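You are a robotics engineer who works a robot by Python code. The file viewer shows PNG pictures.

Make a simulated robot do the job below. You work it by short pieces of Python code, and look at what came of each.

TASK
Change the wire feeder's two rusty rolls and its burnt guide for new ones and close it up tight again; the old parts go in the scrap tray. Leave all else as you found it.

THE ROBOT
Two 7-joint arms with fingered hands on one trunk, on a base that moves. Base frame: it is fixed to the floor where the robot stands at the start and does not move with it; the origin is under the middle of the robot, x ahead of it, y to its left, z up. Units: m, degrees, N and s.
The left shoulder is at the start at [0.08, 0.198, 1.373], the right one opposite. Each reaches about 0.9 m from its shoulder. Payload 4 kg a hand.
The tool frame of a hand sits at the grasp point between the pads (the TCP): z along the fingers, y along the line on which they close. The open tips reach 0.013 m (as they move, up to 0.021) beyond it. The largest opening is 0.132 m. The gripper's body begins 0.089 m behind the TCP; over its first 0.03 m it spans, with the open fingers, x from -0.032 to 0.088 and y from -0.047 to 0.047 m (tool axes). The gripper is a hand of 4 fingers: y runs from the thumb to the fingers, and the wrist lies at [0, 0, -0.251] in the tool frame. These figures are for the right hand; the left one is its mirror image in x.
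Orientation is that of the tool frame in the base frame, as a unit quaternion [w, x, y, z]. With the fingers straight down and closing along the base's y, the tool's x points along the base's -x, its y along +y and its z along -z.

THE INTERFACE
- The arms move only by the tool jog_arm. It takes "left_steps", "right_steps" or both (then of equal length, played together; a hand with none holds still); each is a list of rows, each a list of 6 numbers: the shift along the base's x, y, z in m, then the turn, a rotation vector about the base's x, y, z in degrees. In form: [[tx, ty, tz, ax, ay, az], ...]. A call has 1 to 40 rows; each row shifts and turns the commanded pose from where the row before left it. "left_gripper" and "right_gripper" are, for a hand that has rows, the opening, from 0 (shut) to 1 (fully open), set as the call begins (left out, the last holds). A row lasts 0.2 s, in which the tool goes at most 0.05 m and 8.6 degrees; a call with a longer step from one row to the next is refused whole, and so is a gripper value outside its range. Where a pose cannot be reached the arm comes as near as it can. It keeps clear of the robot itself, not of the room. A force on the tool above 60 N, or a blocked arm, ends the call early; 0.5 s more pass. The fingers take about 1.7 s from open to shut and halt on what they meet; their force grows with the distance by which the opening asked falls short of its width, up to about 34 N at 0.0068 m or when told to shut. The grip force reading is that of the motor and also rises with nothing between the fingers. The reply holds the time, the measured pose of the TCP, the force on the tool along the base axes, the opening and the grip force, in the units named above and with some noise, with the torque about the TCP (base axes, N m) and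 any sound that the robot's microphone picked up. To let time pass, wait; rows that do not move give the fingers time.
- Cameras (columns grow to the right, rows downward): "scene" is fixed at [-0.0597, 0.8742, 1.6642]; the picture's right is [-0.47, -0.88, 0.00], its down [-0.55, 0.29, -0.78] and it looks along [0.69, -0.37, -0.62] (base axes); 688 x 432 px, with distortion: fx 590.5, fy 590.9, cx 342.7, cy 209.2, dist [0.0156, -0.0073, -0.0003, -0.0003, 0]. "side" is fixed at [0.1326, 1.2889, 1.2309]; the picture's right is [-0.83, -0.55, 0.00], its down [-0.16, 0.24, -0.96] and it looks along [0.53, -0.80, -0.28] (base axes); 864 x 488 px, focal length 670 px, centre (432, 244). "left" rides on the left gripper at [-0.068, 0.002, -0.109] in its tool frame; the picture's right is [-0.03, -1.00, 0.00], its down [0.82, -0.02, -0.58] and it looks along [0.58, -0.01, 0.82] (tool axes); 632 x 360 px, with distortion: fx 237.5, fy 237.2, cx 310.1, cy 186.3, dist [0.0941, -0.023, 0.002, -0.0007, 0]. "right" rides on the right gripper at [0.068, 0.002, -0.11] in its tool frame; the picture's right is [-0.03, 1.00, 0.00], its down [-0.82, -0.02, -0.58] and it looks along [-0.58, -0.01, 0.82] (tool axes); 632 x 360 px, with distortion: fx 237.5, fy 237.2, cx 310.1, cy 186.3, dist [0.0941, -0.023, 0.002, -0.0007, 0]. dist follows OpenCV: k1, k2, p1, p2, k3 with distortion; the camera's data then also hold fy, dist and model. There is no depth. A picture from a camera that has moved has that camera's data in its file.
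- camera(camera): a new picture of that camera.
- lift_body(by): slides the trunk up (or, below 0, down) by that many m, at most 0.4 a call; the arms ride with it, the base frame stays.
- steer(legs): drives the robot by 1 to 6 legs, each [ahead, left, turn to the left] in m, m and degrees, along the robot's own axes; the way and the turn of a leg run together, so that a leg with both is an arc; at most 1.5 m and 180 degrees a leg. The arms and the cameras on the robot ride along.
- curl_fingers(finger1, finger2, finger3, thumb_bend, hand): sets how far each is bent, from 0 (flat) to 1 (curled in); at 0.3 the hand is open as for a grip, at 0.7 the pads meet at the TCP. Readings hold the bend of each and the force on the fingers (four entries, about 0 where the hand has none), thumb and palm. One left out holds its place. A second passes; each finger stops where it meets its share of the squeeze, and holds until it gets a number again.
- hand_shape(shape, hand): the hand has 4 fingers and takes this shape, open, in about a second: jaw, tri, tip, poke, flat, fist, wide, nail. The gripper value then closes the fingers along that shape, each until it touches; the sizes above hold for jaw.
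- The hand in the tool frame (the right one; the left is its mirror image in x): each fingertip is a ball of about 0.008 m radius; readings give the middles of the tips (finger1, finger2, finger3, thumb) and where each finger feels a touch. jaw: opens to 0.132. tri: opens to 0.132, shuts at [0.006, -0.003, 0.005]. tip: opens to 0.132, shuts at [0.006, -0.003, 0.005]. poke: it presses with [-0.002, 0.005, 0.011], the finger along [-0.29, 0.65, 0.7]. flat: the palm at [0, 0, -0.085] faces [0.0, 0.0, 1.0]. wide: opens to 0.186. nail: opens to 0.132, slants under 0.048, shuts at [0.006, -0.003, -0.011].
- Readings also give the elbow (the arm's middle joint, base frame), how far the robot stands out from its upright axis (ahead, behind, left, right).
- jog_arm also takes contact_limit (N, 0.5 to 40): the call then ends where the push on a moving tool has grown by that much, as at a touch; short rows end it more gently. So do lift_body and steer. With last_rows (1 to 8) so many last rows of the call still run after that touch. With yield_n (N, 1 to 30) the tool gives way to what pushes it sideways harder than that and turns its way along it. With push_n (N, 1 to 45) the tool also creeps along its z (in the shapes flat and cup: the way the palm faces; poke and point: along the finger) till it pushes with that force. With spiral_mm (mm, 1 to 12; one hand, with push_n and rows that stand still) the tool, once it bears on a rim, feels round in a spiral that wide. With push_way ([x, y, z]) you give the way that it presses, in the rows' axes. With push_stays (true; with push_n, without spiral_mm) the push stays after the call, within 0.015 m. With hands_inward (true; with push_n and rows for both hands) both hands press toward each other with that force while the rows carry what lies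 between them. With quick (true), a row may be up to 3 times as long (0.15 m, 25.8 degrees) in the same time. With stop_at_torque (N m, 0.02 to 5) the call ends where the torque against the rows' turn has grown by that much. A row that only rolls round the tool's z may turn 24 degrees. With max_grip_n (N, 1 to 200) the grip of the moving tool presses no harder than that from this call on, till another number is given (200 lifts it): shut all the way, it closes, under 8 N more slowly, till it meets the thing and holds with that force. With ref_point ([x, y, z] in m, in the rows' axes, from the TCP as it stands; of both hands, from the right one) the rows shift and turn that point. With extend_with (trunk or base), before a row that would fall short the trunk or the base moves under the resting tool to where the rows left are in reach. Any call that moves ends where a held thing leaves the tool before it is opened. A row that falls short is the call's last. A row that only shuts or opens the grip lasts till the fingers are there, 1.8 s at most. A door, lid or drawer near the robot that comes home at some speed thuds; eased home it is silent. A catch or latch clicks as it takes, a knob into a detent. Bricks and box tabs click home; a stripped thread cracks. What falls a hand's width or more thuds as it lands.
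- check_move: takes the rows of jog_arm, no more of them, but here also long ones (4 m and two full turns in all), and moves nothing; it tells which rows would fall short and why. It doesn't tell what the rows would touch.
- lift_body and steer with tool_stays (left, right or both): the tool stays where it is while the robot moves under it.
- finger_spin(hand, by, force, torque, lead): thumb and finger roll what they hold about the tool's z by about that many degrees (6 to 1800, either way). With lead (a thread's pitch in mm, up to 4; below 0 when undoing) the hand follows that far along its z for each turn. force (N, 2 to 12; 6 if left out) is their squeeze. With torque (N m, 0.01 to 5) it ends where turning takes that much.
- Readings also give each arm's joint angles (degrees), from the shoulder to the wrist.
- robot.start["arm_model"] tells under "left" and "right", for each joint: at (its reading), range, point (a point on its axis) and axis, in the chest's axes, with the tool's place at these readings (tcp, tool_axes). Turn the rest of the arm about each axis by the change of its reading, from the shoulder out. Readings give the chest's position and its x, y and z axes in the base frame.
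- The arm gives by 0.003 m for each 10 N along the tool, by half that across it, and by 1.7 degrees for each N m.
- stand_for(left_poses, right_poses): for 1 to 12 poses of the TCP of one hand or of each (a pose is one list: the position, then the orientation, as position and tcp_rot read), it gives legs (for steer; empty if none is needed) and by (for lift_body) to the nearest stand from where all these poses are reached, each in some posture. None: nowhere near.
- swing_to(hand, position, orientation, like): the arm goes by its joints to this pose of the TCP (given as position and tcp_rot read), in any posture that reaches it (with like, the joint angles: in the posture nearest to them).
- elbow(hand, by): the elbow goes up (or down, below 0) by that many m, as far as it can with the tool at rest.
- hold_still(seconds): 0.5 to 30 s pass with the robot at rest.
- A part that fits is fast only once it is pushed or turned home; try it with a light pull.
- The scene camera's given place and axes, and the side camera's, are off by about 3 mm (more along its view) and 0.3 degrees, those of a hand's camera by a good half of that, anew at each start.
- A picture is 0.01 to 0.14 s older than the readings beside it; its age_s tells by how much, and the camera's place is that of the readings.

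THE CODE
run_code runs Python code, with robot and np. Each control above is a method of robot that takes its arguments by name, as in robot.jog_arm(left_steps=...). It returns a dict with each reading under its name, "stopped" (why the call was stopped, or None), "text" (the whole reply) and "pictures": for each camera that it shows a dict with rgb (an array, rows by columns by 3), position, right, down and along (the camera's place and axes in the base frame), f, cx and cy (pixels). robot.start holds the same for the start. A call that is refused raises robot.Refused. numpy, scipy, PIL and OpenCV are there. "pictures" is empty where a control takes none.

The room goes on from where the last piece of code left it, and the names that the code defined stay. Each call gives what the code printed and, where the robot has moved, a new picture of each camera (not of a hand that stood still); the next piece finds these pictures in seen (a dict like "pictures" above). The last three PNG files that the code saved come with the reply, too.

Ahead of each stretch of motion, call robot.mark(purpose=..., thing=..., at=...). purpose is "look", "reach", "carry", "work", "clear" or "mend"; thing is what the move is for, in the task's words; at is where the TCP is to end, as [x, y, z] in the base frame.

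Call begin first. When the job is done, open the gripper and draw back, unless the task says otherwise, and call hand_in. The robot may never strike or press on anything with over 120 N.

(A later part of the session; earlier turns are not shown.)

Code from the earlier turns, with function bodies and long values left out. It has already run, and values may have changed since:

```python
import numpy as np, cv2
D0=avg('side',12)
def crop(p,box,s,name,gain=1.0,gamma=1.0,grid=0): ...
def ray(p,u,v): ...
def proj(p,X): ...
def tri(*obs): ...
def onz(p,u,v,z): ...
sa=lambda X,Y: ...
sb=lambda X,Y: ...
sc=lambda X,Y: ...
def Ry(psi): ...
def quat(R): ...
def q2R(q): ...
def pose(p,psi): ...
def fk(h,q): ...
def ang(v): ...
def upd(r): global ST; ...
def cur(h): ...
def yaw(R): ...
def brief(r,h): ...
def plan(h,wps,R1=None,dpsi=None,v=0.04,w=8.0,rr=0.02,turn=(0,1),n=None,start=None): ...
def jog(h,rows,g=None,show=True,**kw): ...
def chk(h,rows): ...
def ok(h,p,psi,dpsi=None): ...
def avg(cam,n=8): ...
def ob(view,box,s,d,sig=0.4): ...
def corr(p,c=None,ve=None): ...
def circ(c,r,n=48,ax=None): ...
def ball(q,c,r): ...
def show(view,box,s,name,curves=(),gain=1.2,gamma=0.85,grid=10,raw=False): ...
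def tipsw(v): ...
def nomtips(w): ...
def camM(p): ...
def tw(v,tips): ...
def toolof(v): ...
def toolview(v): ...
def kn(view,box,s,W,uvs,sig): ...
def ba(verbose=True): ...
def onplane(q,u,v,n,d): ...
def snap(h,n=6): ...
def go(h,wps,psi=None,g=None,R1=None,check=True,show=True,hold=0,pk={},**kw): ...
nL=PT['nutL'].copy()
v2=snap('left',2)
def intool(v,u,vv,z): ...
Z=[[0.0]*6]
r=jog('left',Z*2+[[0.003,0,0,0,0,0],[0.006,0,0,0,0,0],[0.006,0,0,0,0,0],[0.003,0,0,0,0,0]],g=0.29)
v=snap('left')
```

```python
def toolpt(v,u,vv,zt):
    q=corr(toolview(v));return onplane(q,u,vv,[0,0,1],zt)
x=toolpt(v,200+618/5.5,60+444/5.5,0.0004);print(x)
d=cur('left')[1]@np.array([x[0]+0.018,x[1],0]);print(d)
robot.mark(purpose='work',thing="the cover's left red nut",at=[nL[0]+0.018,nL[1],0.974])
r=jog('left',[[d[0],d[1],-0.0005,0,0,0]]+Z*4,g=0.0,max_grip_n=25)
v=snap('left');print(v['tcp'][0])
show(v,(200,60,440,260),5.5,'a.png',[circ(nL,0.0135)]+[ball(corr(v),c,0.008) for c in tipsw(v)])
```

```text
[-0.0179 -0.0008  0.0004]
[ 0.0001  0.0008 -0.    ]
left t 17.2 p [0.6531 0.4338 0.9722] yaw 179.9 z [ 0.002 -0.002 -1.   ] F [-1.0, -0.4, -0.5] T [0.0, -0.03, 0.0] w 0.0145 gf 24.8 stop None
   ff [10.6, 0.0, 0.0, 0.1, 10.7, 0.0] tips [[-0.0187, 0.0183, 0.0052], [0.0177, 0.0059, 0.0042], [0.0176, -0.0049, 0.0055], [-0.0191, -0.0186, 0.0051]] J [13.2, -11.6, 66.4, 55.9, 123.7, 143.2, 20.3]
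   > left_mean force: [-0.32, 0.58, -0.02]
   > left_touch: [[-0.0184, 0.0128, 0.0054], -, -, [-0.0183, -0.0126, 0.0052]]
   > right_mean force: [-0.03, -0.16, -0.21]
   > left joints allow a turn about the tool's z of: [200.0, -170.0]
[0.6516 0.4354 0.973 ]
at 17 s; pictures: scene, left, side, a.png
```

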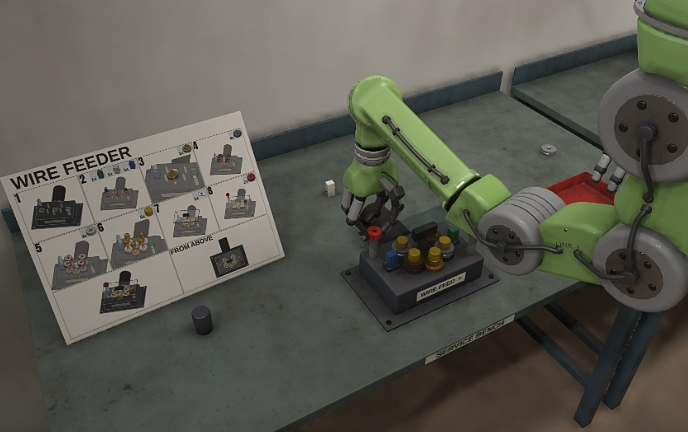

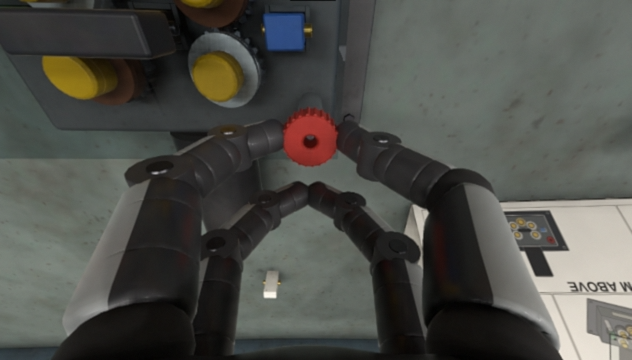

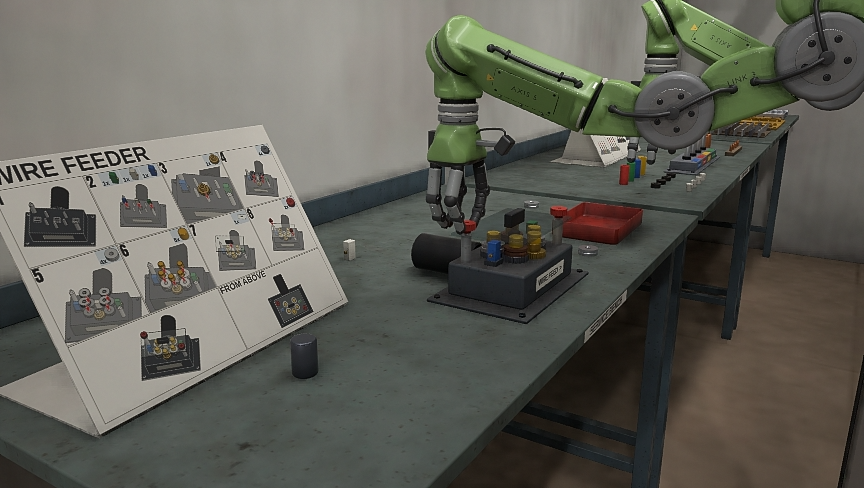

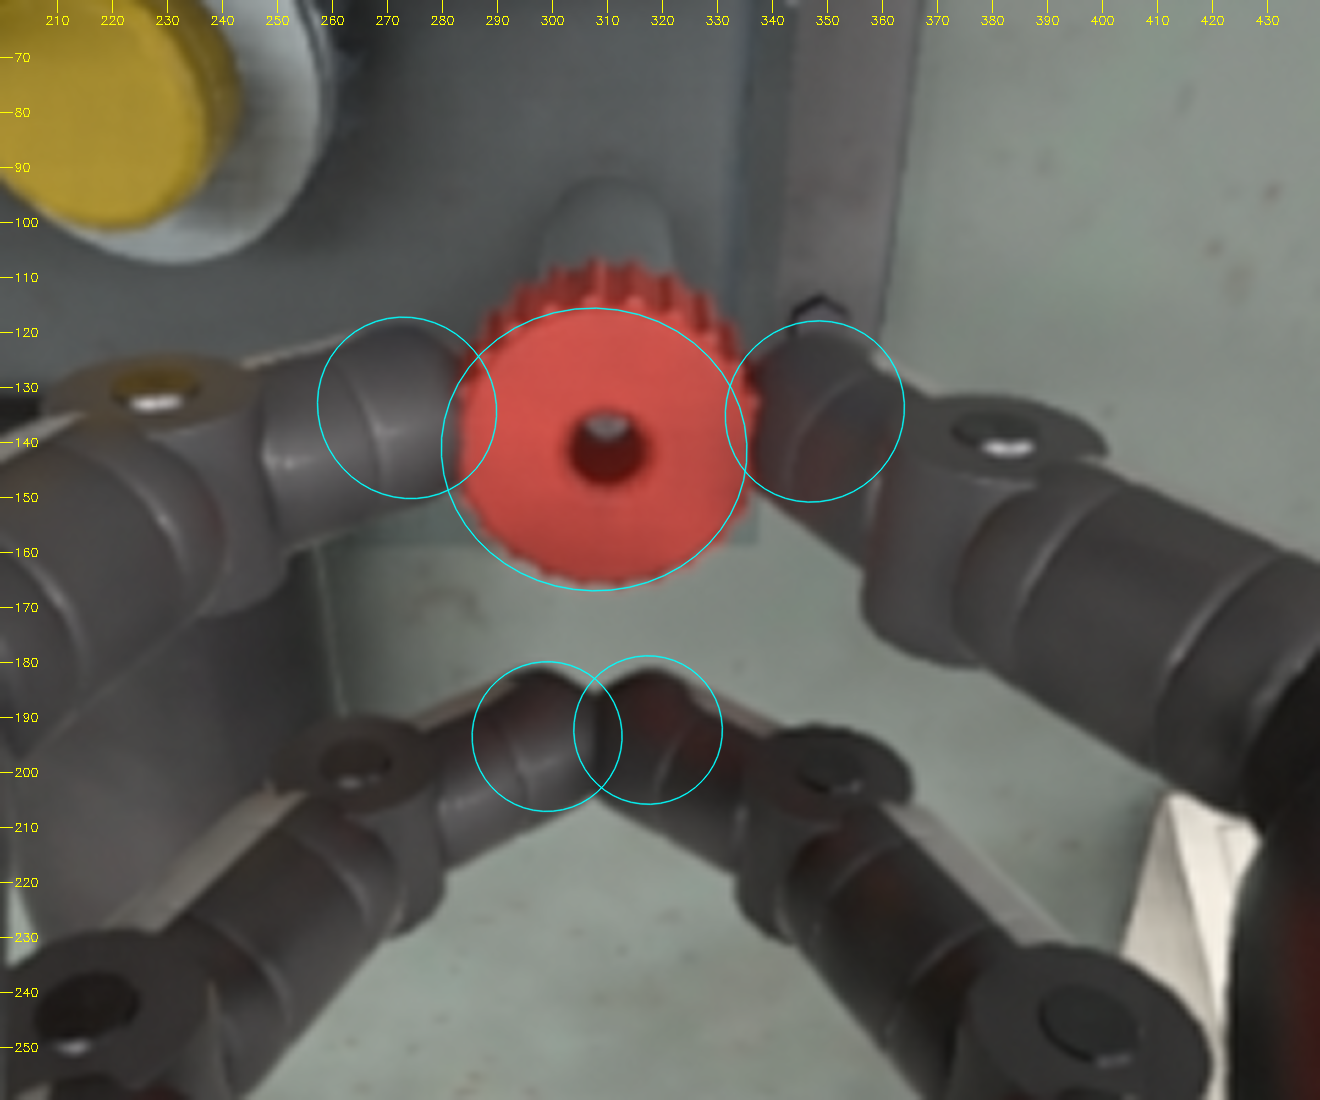

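```python
PIN={'left':np.array([-0.018,0,0.005]),'right':np.array([0.018,0,0.005])}
def spinrows(deg,step,lead=0.0):
    N=max(1,int(np.ceil(abs(deg)/step)))
    while True:
        t=np.arange(N)+.5;k=min(1.5,N/2);sp=np.minimum(1,np.minimum(t,N-t)/k);a=sp/sp.sum()*deg
        if np.abs(a).max()<=step: break
        N+=1
    return [[0,0,float(lead*x/360),0,0,float(x)] for x in a]
def spin(h,deg,lead=0.0,step=20,pre=0,post=0,**kw):
    ref=(cur(h)[1]@PIN[h]).tolist()
    return jog(h,Z*pre+spinrows(deg,step,lead)+Z*post,ref_point=ref,**kw)
try: r=spin('left',144,lead=0.001,post=2)
except robot.Refused as e: print('refused',e)
```

```text
refused row 2 steps farther than a row can; nothing moved
at 17 s; pictures: scene, side
```

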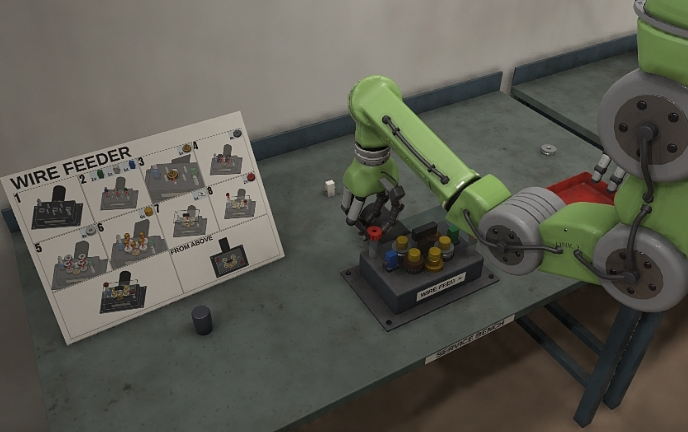

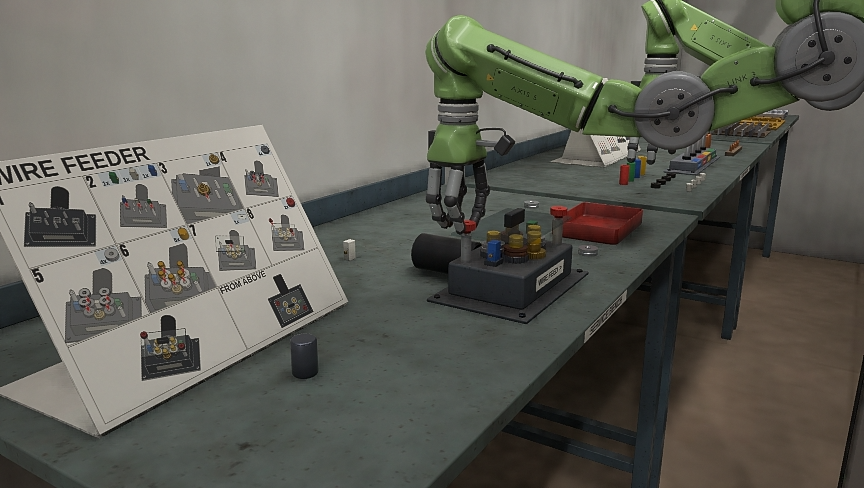

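```python
r=spin('left',144,lead=0.001,step=8.5,post=2)
v=snap('left');print(v['tcp'][0])
show(v,(200,60,440,260),5.5,'a.png',[circ(nL,0.0135)]+[ball(corr(v),c,0.008) for c in tipsw(v)])
d=avg('side',6);crop(d,(440,200,500,260),16,'b.png',1.3,0.8,5);crop(D0,(440,200,500,260),16,'c.png',1.3,0.8,5)
```

```text
left t 21.6 p [0.6219 0.4445 0.9722] yaw 323.7 z [ 0.  0. -1.] F [0.5, -3.0, -0.9] T [0.03, 0.0, -0.05] w 0.0145 gf 25.1 stop None
   ff [21.9, 0.0, 0.0, 0.0, 23.6, 0.1] tips [[-0.0187, 0.0183, 0.0052], [0.0176, 0.0054, 0.0042], [0.0174, -0.0036, 0.0042], [-0.0196, -0.0185, 0.003]] J [15.7, -8.6, 46.6, 78.6, 110.7, 158.6, 148.7]
   > left_mean force: [0.11, -2.79, -0.57]
   > left_touch: [[-0.019, 0.0128, 0.0044], -, -, [-0.0187, -0.0132, 0.0036]]
   > right_mean force: [0.16, 0.49, 0.15]
   > left joints allow a turn about the tool's z of: [340.0, -20.0]
[0.6233 0.4429 0.9726]
at 22 s; pictures: scene, left, side, a.png, b.png, c.png
```

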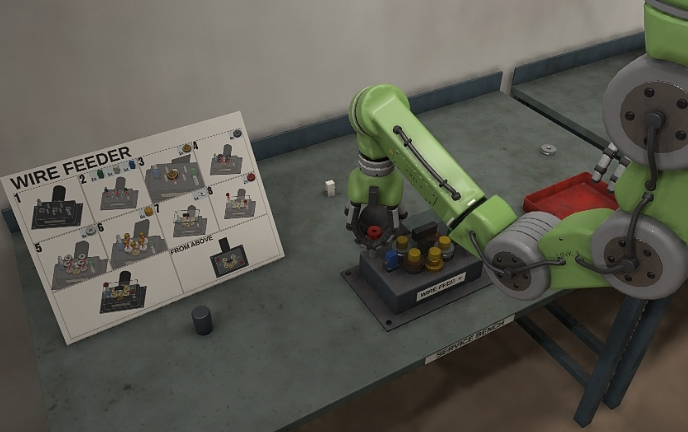

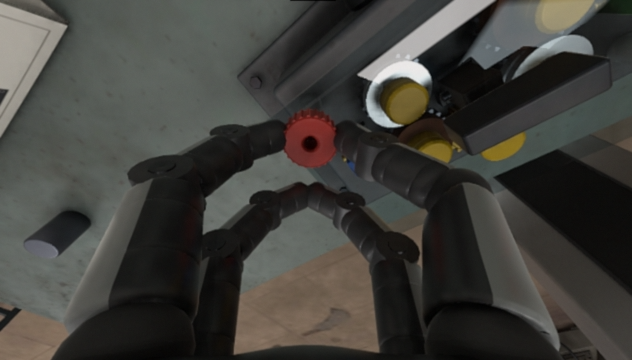

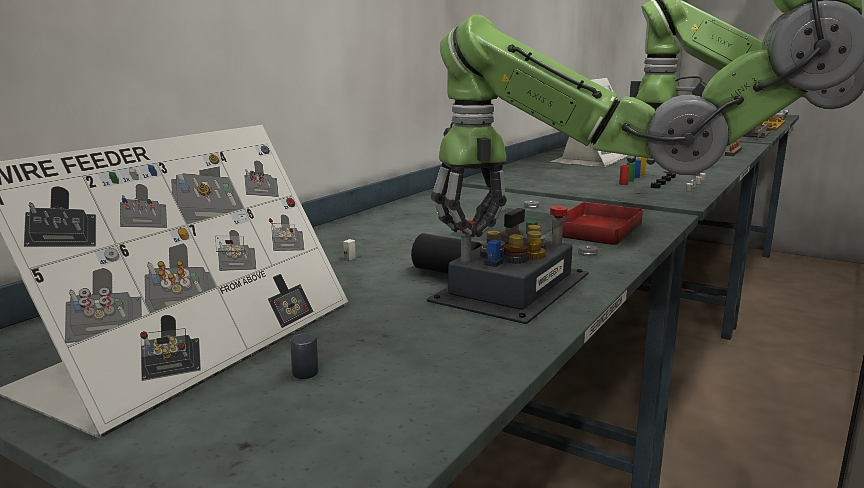

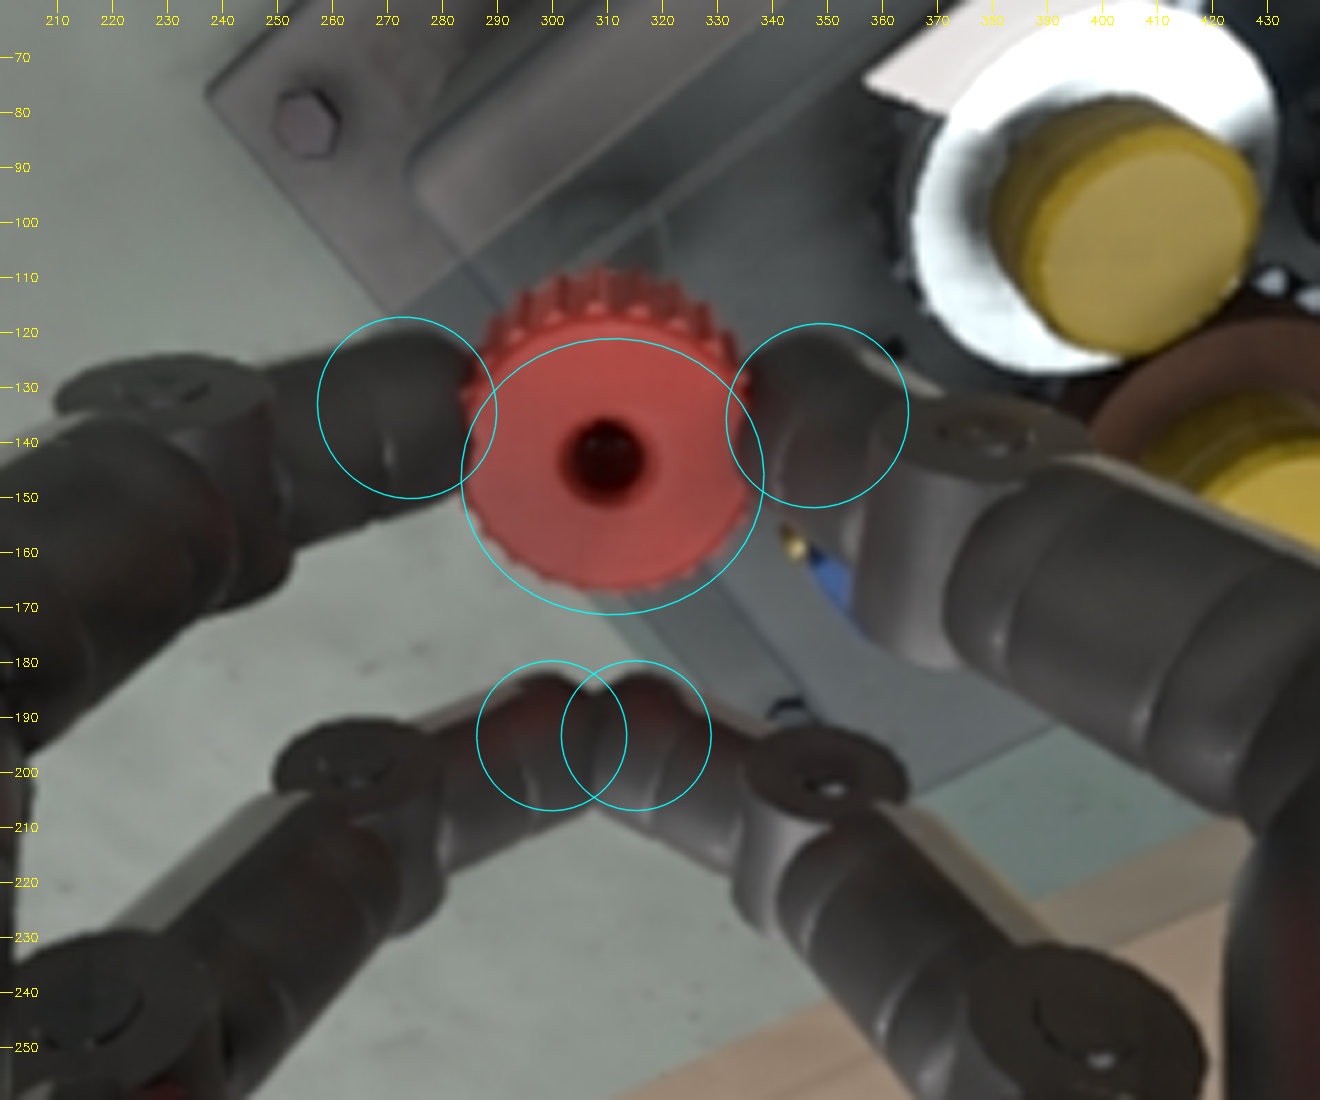

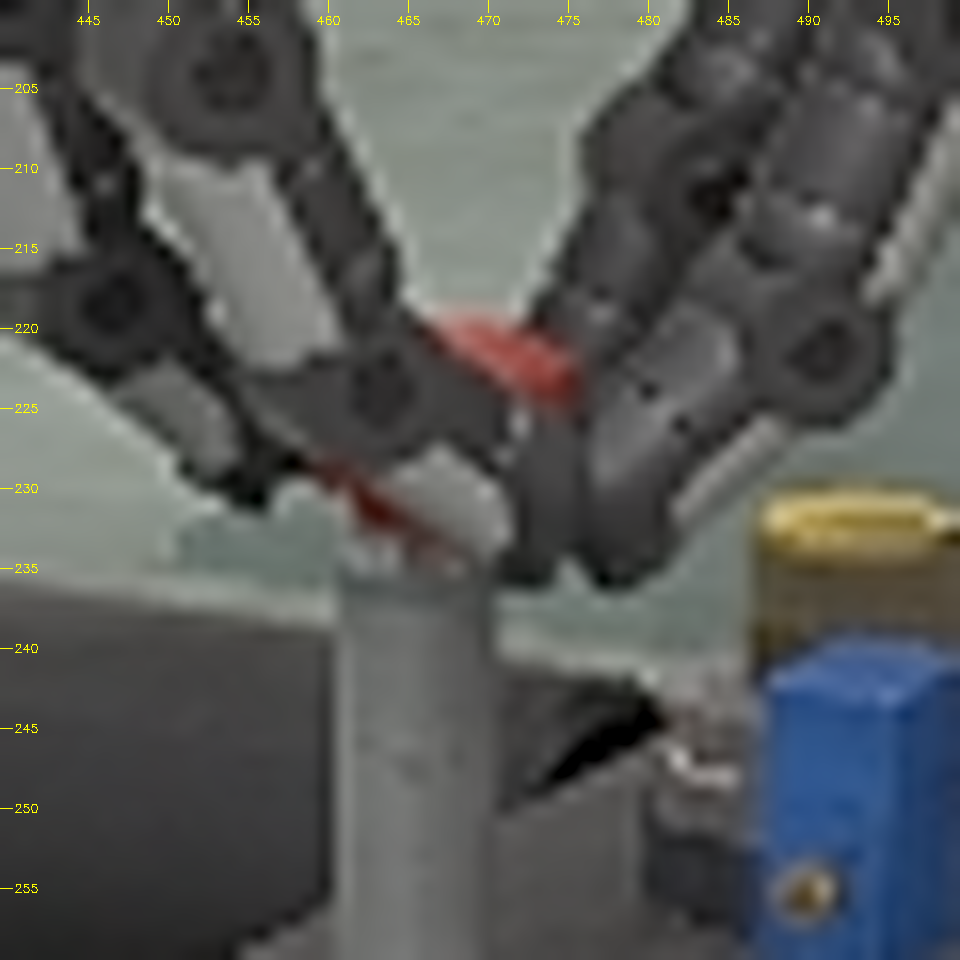

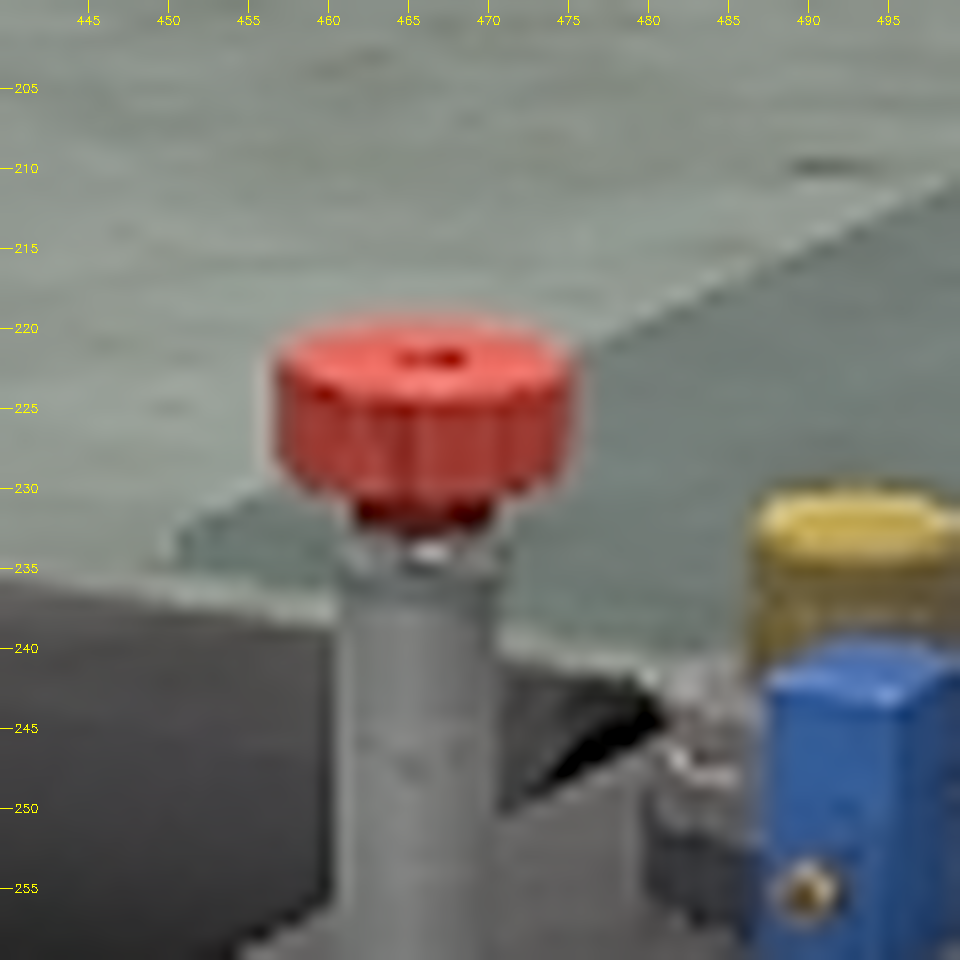

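```python
def mf(r,h): return np.array(r[h+'_mean force'])
r=spin('left',-296,step=24,pre=2,g=0.28,quick=True)
v=snap('left');print(v['tcp'][0])
show(v,(200,60,440,260),5.5,'a.png',[circ(nL,0.0135)]+[ball(corr(v),c,0.008) for c in tipsw(v)])
d=avg('side',6);crop(d,(440,200,500,260),16,'b.png',1.3,0.8,5)
```

```text
left t 26.1 p [0.6205 0.4264 0.9735] yaw 27.5 z [ 0.    -0.002 -1.   ] F [0.3, -0.3, -1.0] T [-0.02, -0.01, 0.01] w 0.0377 gf 0.1 stop None
   ff [0.0, 0.1, 0.0, 0.1, 0.0, 0.0] tips [[-0.0184, 0.0265, 0.0051], [0.0183, 0.0267, 0.0056], [0.0182, -0.0259, 0.0041], [-0.0183, -0.0265, 0.0052]] J [13.3, -27.6, 86.6, 45.0, 132.5, 131.0, -123.4]
   > left joints allow a turn about the tool's z of: [50.0, -320.0]
[0.6212 0.4269 0.9726]
at 26 s; pictures: scene, left, side, a.png, b.png
```

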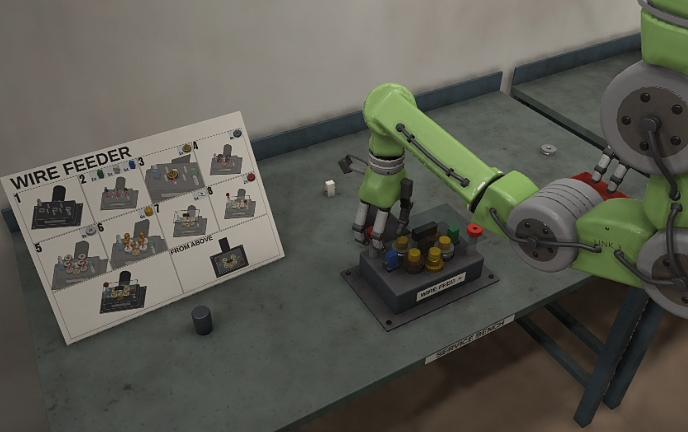

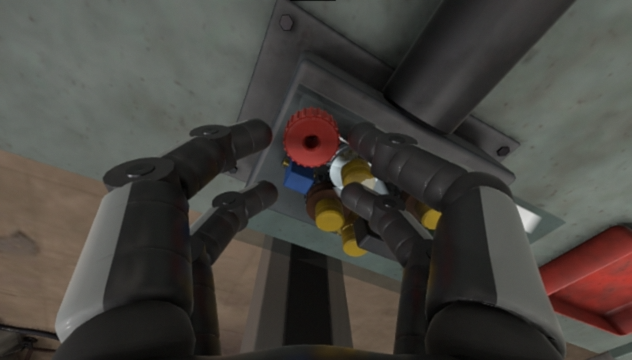

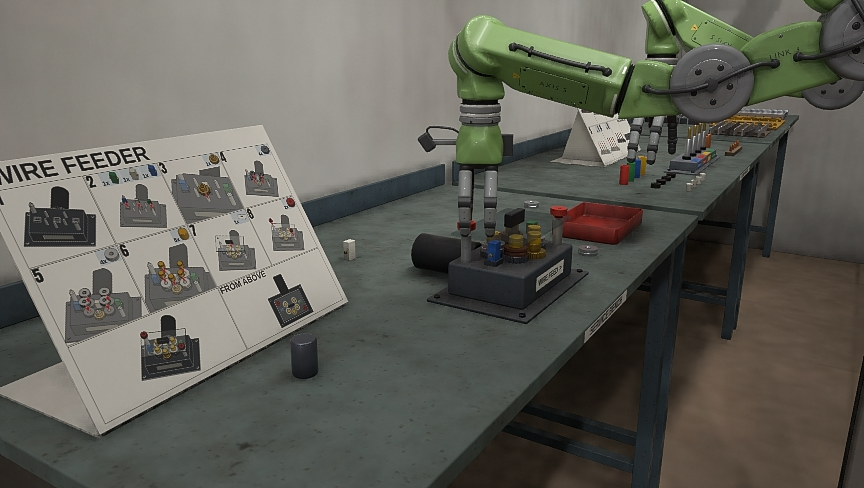

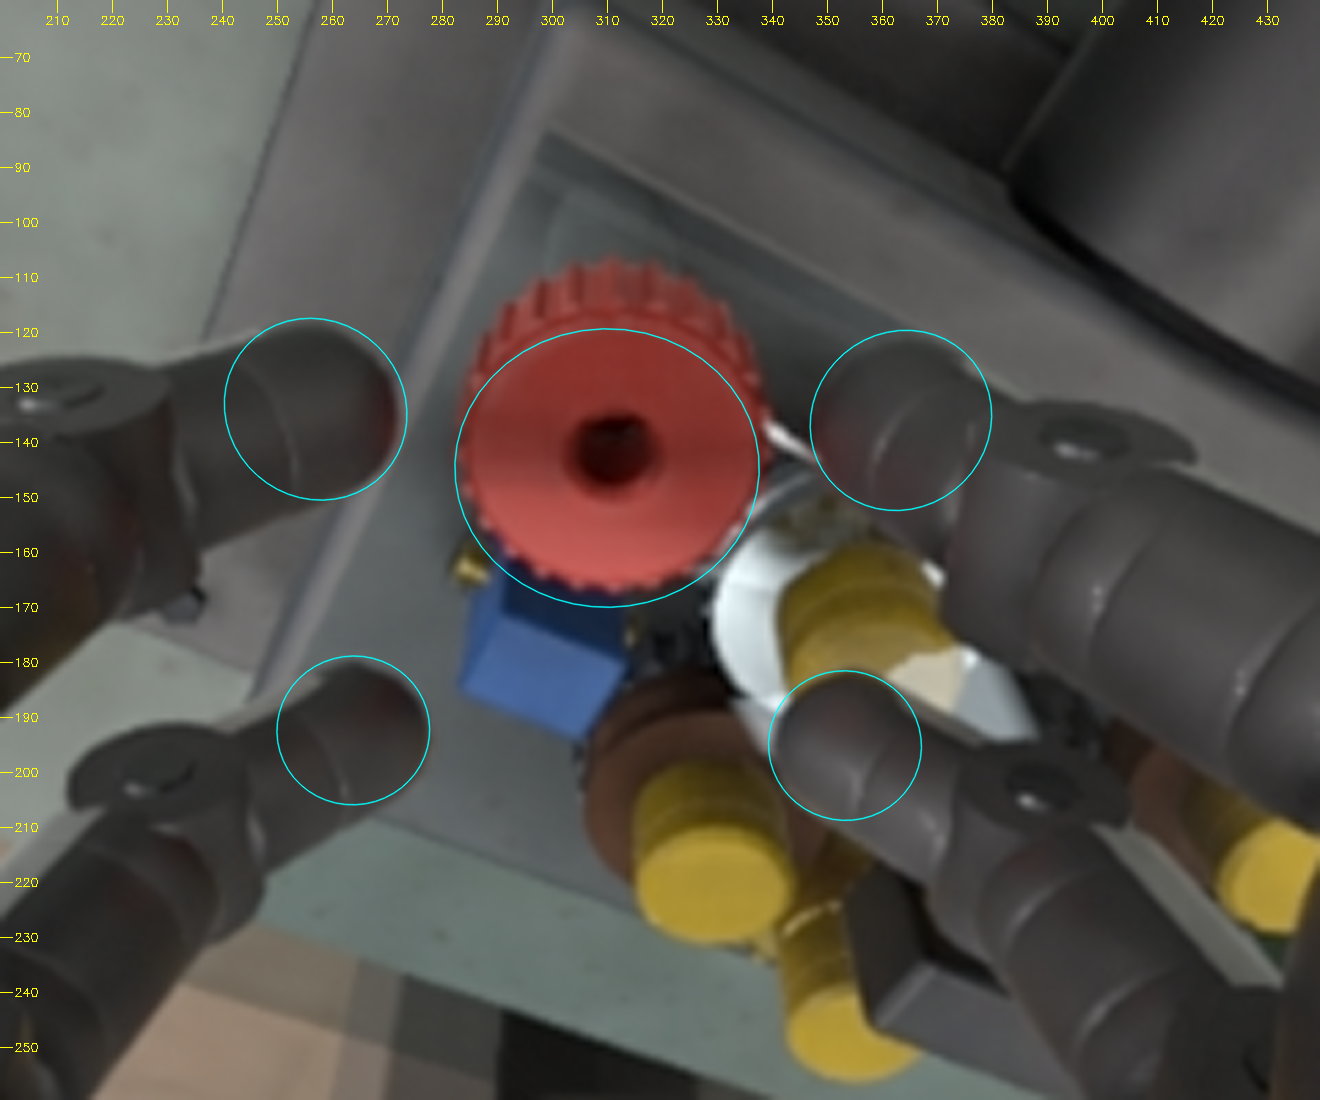

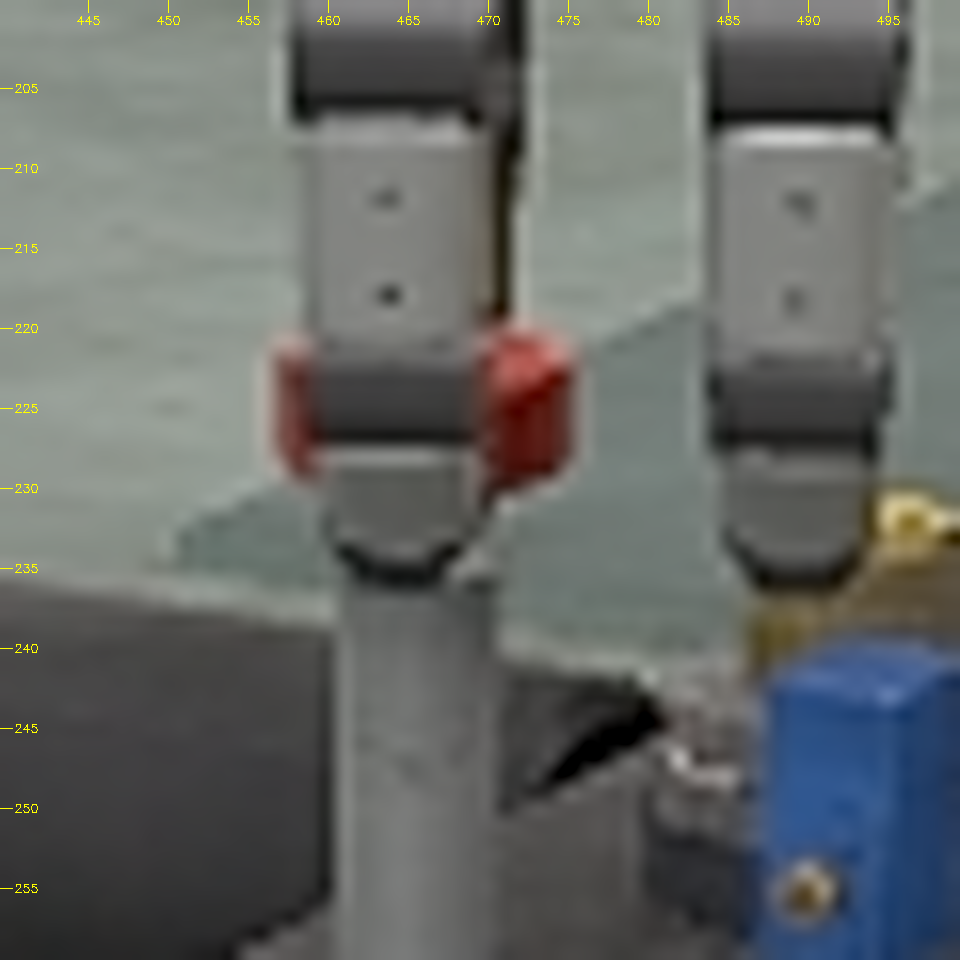

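```python
r=jog('left',Z*3+[[0,0,0.0015,0,0,0]]+Z*2,g=0.08,max_grip_n=15)
r=spin('left',300,lead=0.001,step=17,post=2,quick=True)
v=snap('left');print(v['tcp'][0])
show(v,(200,60,440,260),5.5,'a.png',[circ(nL,0.0135)]+[ball(corr(v),c,0.008) for c in tipsw(v)])
d=avg('side',6);crop(d,(440,200,500,260),16,'b.png',1.3,0.8,5)
```

```text
left t 28.1 p [0.6204 0.4259 0.9737] yaw 27.7 z [-0.003 -0.005 -1.   ] F [0.8, -0.3, -4.3] T [0.0, 0.05, -0.02] w 0.0196 gf 14.5 stop None
   ff [12.2, 0.0, 0.1, 0.1, 13.1, 0.1] tips [[-0.0181, 0.018, 0.0051], [0.0184, 0.006, 0.0011], [0.0185, -0.0044, 0.0003], [-0.0184, -0.0187, 0.0051]] J [13.2, -27.7, 86.7, 44.9, 132.3, 131.3, -123.4]
   > left_mean force: [1.21, -0.49, -2.43]
   > left_touch: [[-0.0179, 0.0136, 0.0046], -, -, [-0.0187, -0.0133, 0.0052]]
   > right_mean force: [-0.16, -0.14, -0.2]
   > left joints allow a turn about the tool's z of: [50.0, -320.0]
left t 32.4 p [0.6196 0.443  0.9738] yaw 328.1 z [-0.002 -0.001 -1.   ] F [0.3, -2.4, -0.5] T [0.01, 0.05, -0.05] w 0.0196 gf 14.9 stop None
   ff [13.1, 0.0, 0.0, 0.1, 14.7, 0.0] tips [[-0.0181, 0.018, 0.0051], [0.0184, 0.006, 0.0011], [0.0185, -0.0044, 0.0003], [-0.0184, -0.0187, 0.0051]] J [15.6, -6.7, 43.0, 81.9, 104.7, 165.0, 147.2]
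   > left_mean force: [-0.02, -1.83, -0.61]
   > left_touch: [[-0.0187, 0.013, 0.0053], -, -, [-0.0187, -0.0131, 0.0049]]
   > right_mean force: [-0.3, 0.14, 0.07]
   > left joints allow a turn about the tool's z of: [350.0, -20.0]
[0.6211 0.4436 0.9752]
at 32 s; pictures: scene, left, side, a.png, b.png
```

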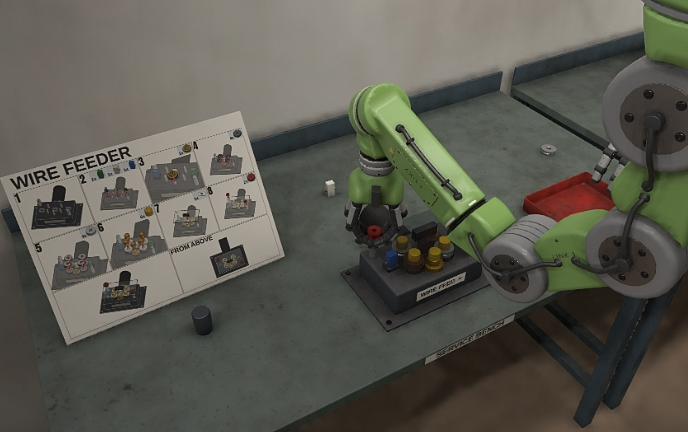

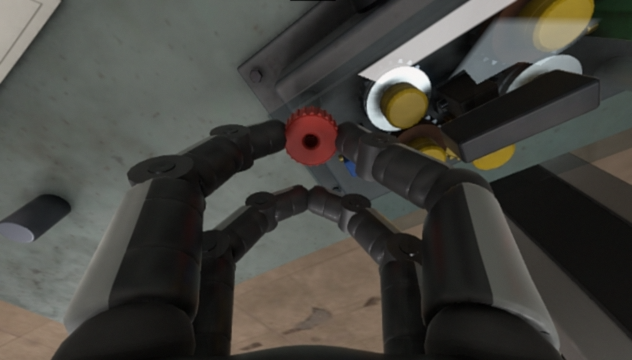

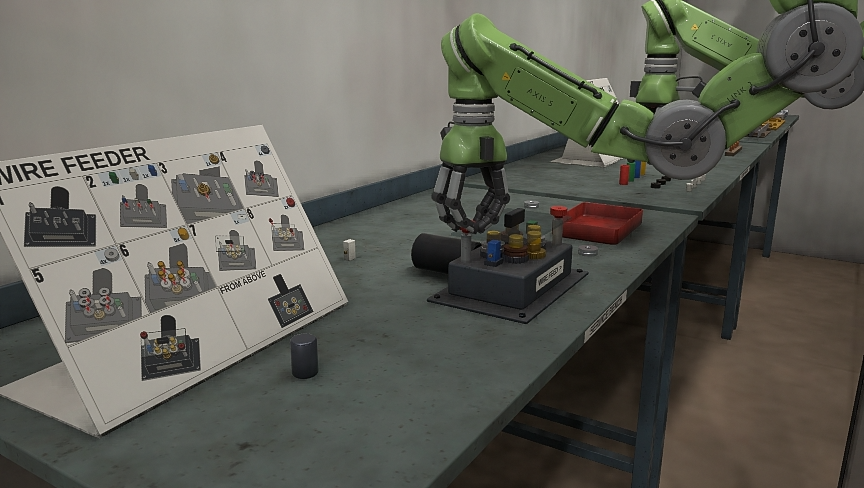

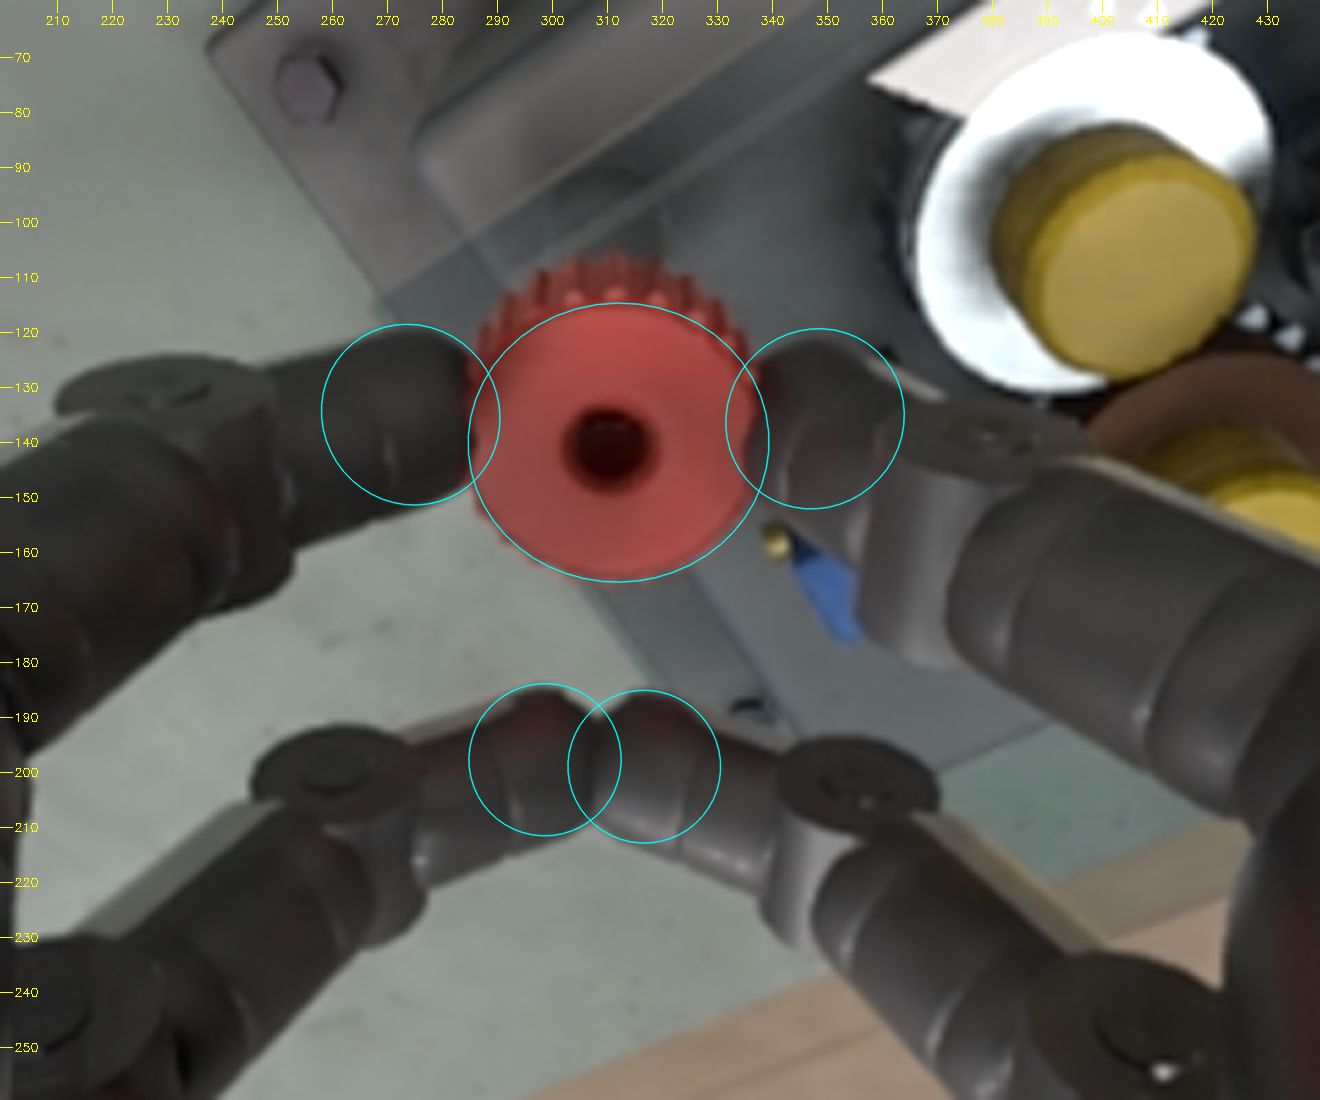

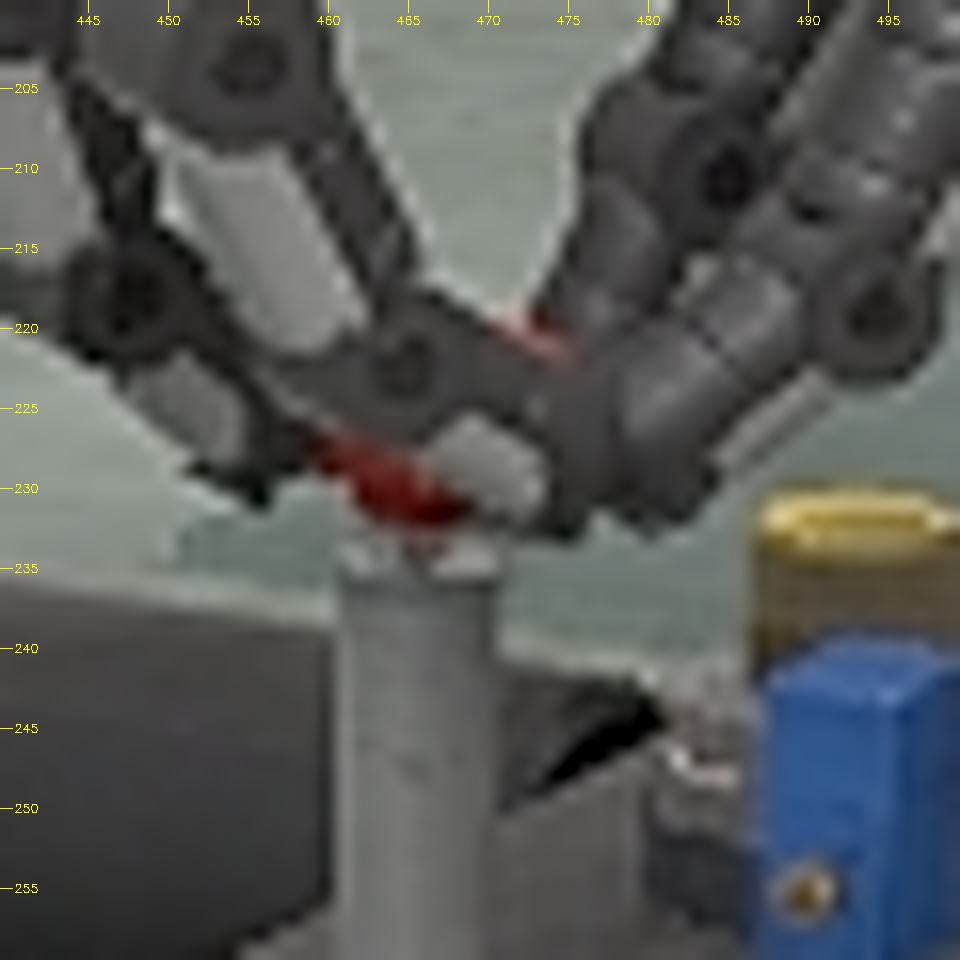

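```python
def line(r,h,tag=''):
    print(tag,'t',r['time'],np.array(r[h+'_position']),'yaw %.0f'%(yaw(q2R(r[h+'_tcp_rot']))%360),'F',r[h+'_ft_force'],'mean',r.get(h+'_mean force'),'T',r[h+'_ft_torque'],'ff',r[h+'_finger forces'],'J7',r[h+'_joint angles'][6],r['stopped'] or '',[l for l in r['text'].split('\n') if 'sound' in l or 'heard' in l])
def pull(h,dz=0.0015):
    r=jog(h,[[0,0,dz,0,0,0]]+Z*2,show=False);line(r,h,'pull');return r
def back(h,deg,dz,g=0.28):
    ref=(cur(h)[1]@PIN[h]).tolist();rows=spinrows(deg,24,dz*360/deg)
    r=jog(h,Z*2+rows,g=g,ref_point=ref,quick=True,show=False);line(r,h,'back');return r
def stroke(h,deg,lead=0.001,grip=15,**kw):
    r=spin(h,deg,lead=lead,step=19,pre=3,g=0.08,max_grip_n=grip,quick=True,show=False,**kw);line(r,h,'turn');return r
def redrow(d,cols=(472,475),rows=(200,240)):
    a=d['rgbf'][rows[0]:rows[1],cols[0]:cols[1]];w=np.clip((a[...,0]-a[...,1])/(a[...,0]+a[...,1]+1)/0.3,0,1)
    return (w.sum(1)@np.arange(*rows))/w.sum()
r=pull('left')
if mf(r,'left')[2]<-1.2:
    back('left',-305,-0.003)
    d=avg('side',6);print(redrow(D0),redrow(d));crop(d,(440,200,500,260),16,'b.png',1.3,0.8,5)
    v=snap('left');show(v,(200,60,440,260),5.5,'a.png',[ball(corr(v),c,0.008) for c in tipsw(v)])
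```

```text
pull t 33.1 [0.6197 0.4431 0.9743] yaw 328 F [0.1, -1.7, -3.2] mean [-0.4, -2.12, -3.47] T [0.02, 0.07, -0.03] ff [12.6, 0.0, 0.0, 0.1, 14.6, 0.0] J7 147.1  []
back t 38.6 [0.62   0.4276 0.9741] yaw 22 F [-0.5, 0.3, 0.8] mean None T [0.0, 0.01, 0.0] ff [0.1, 0.0, 0.1, 0.0, 0.0, 0.0] J7 -128.8  []
225.30659604316185 222.70204755198665
at 39 s; pictures: scene, left, side, b.png, a.png
```

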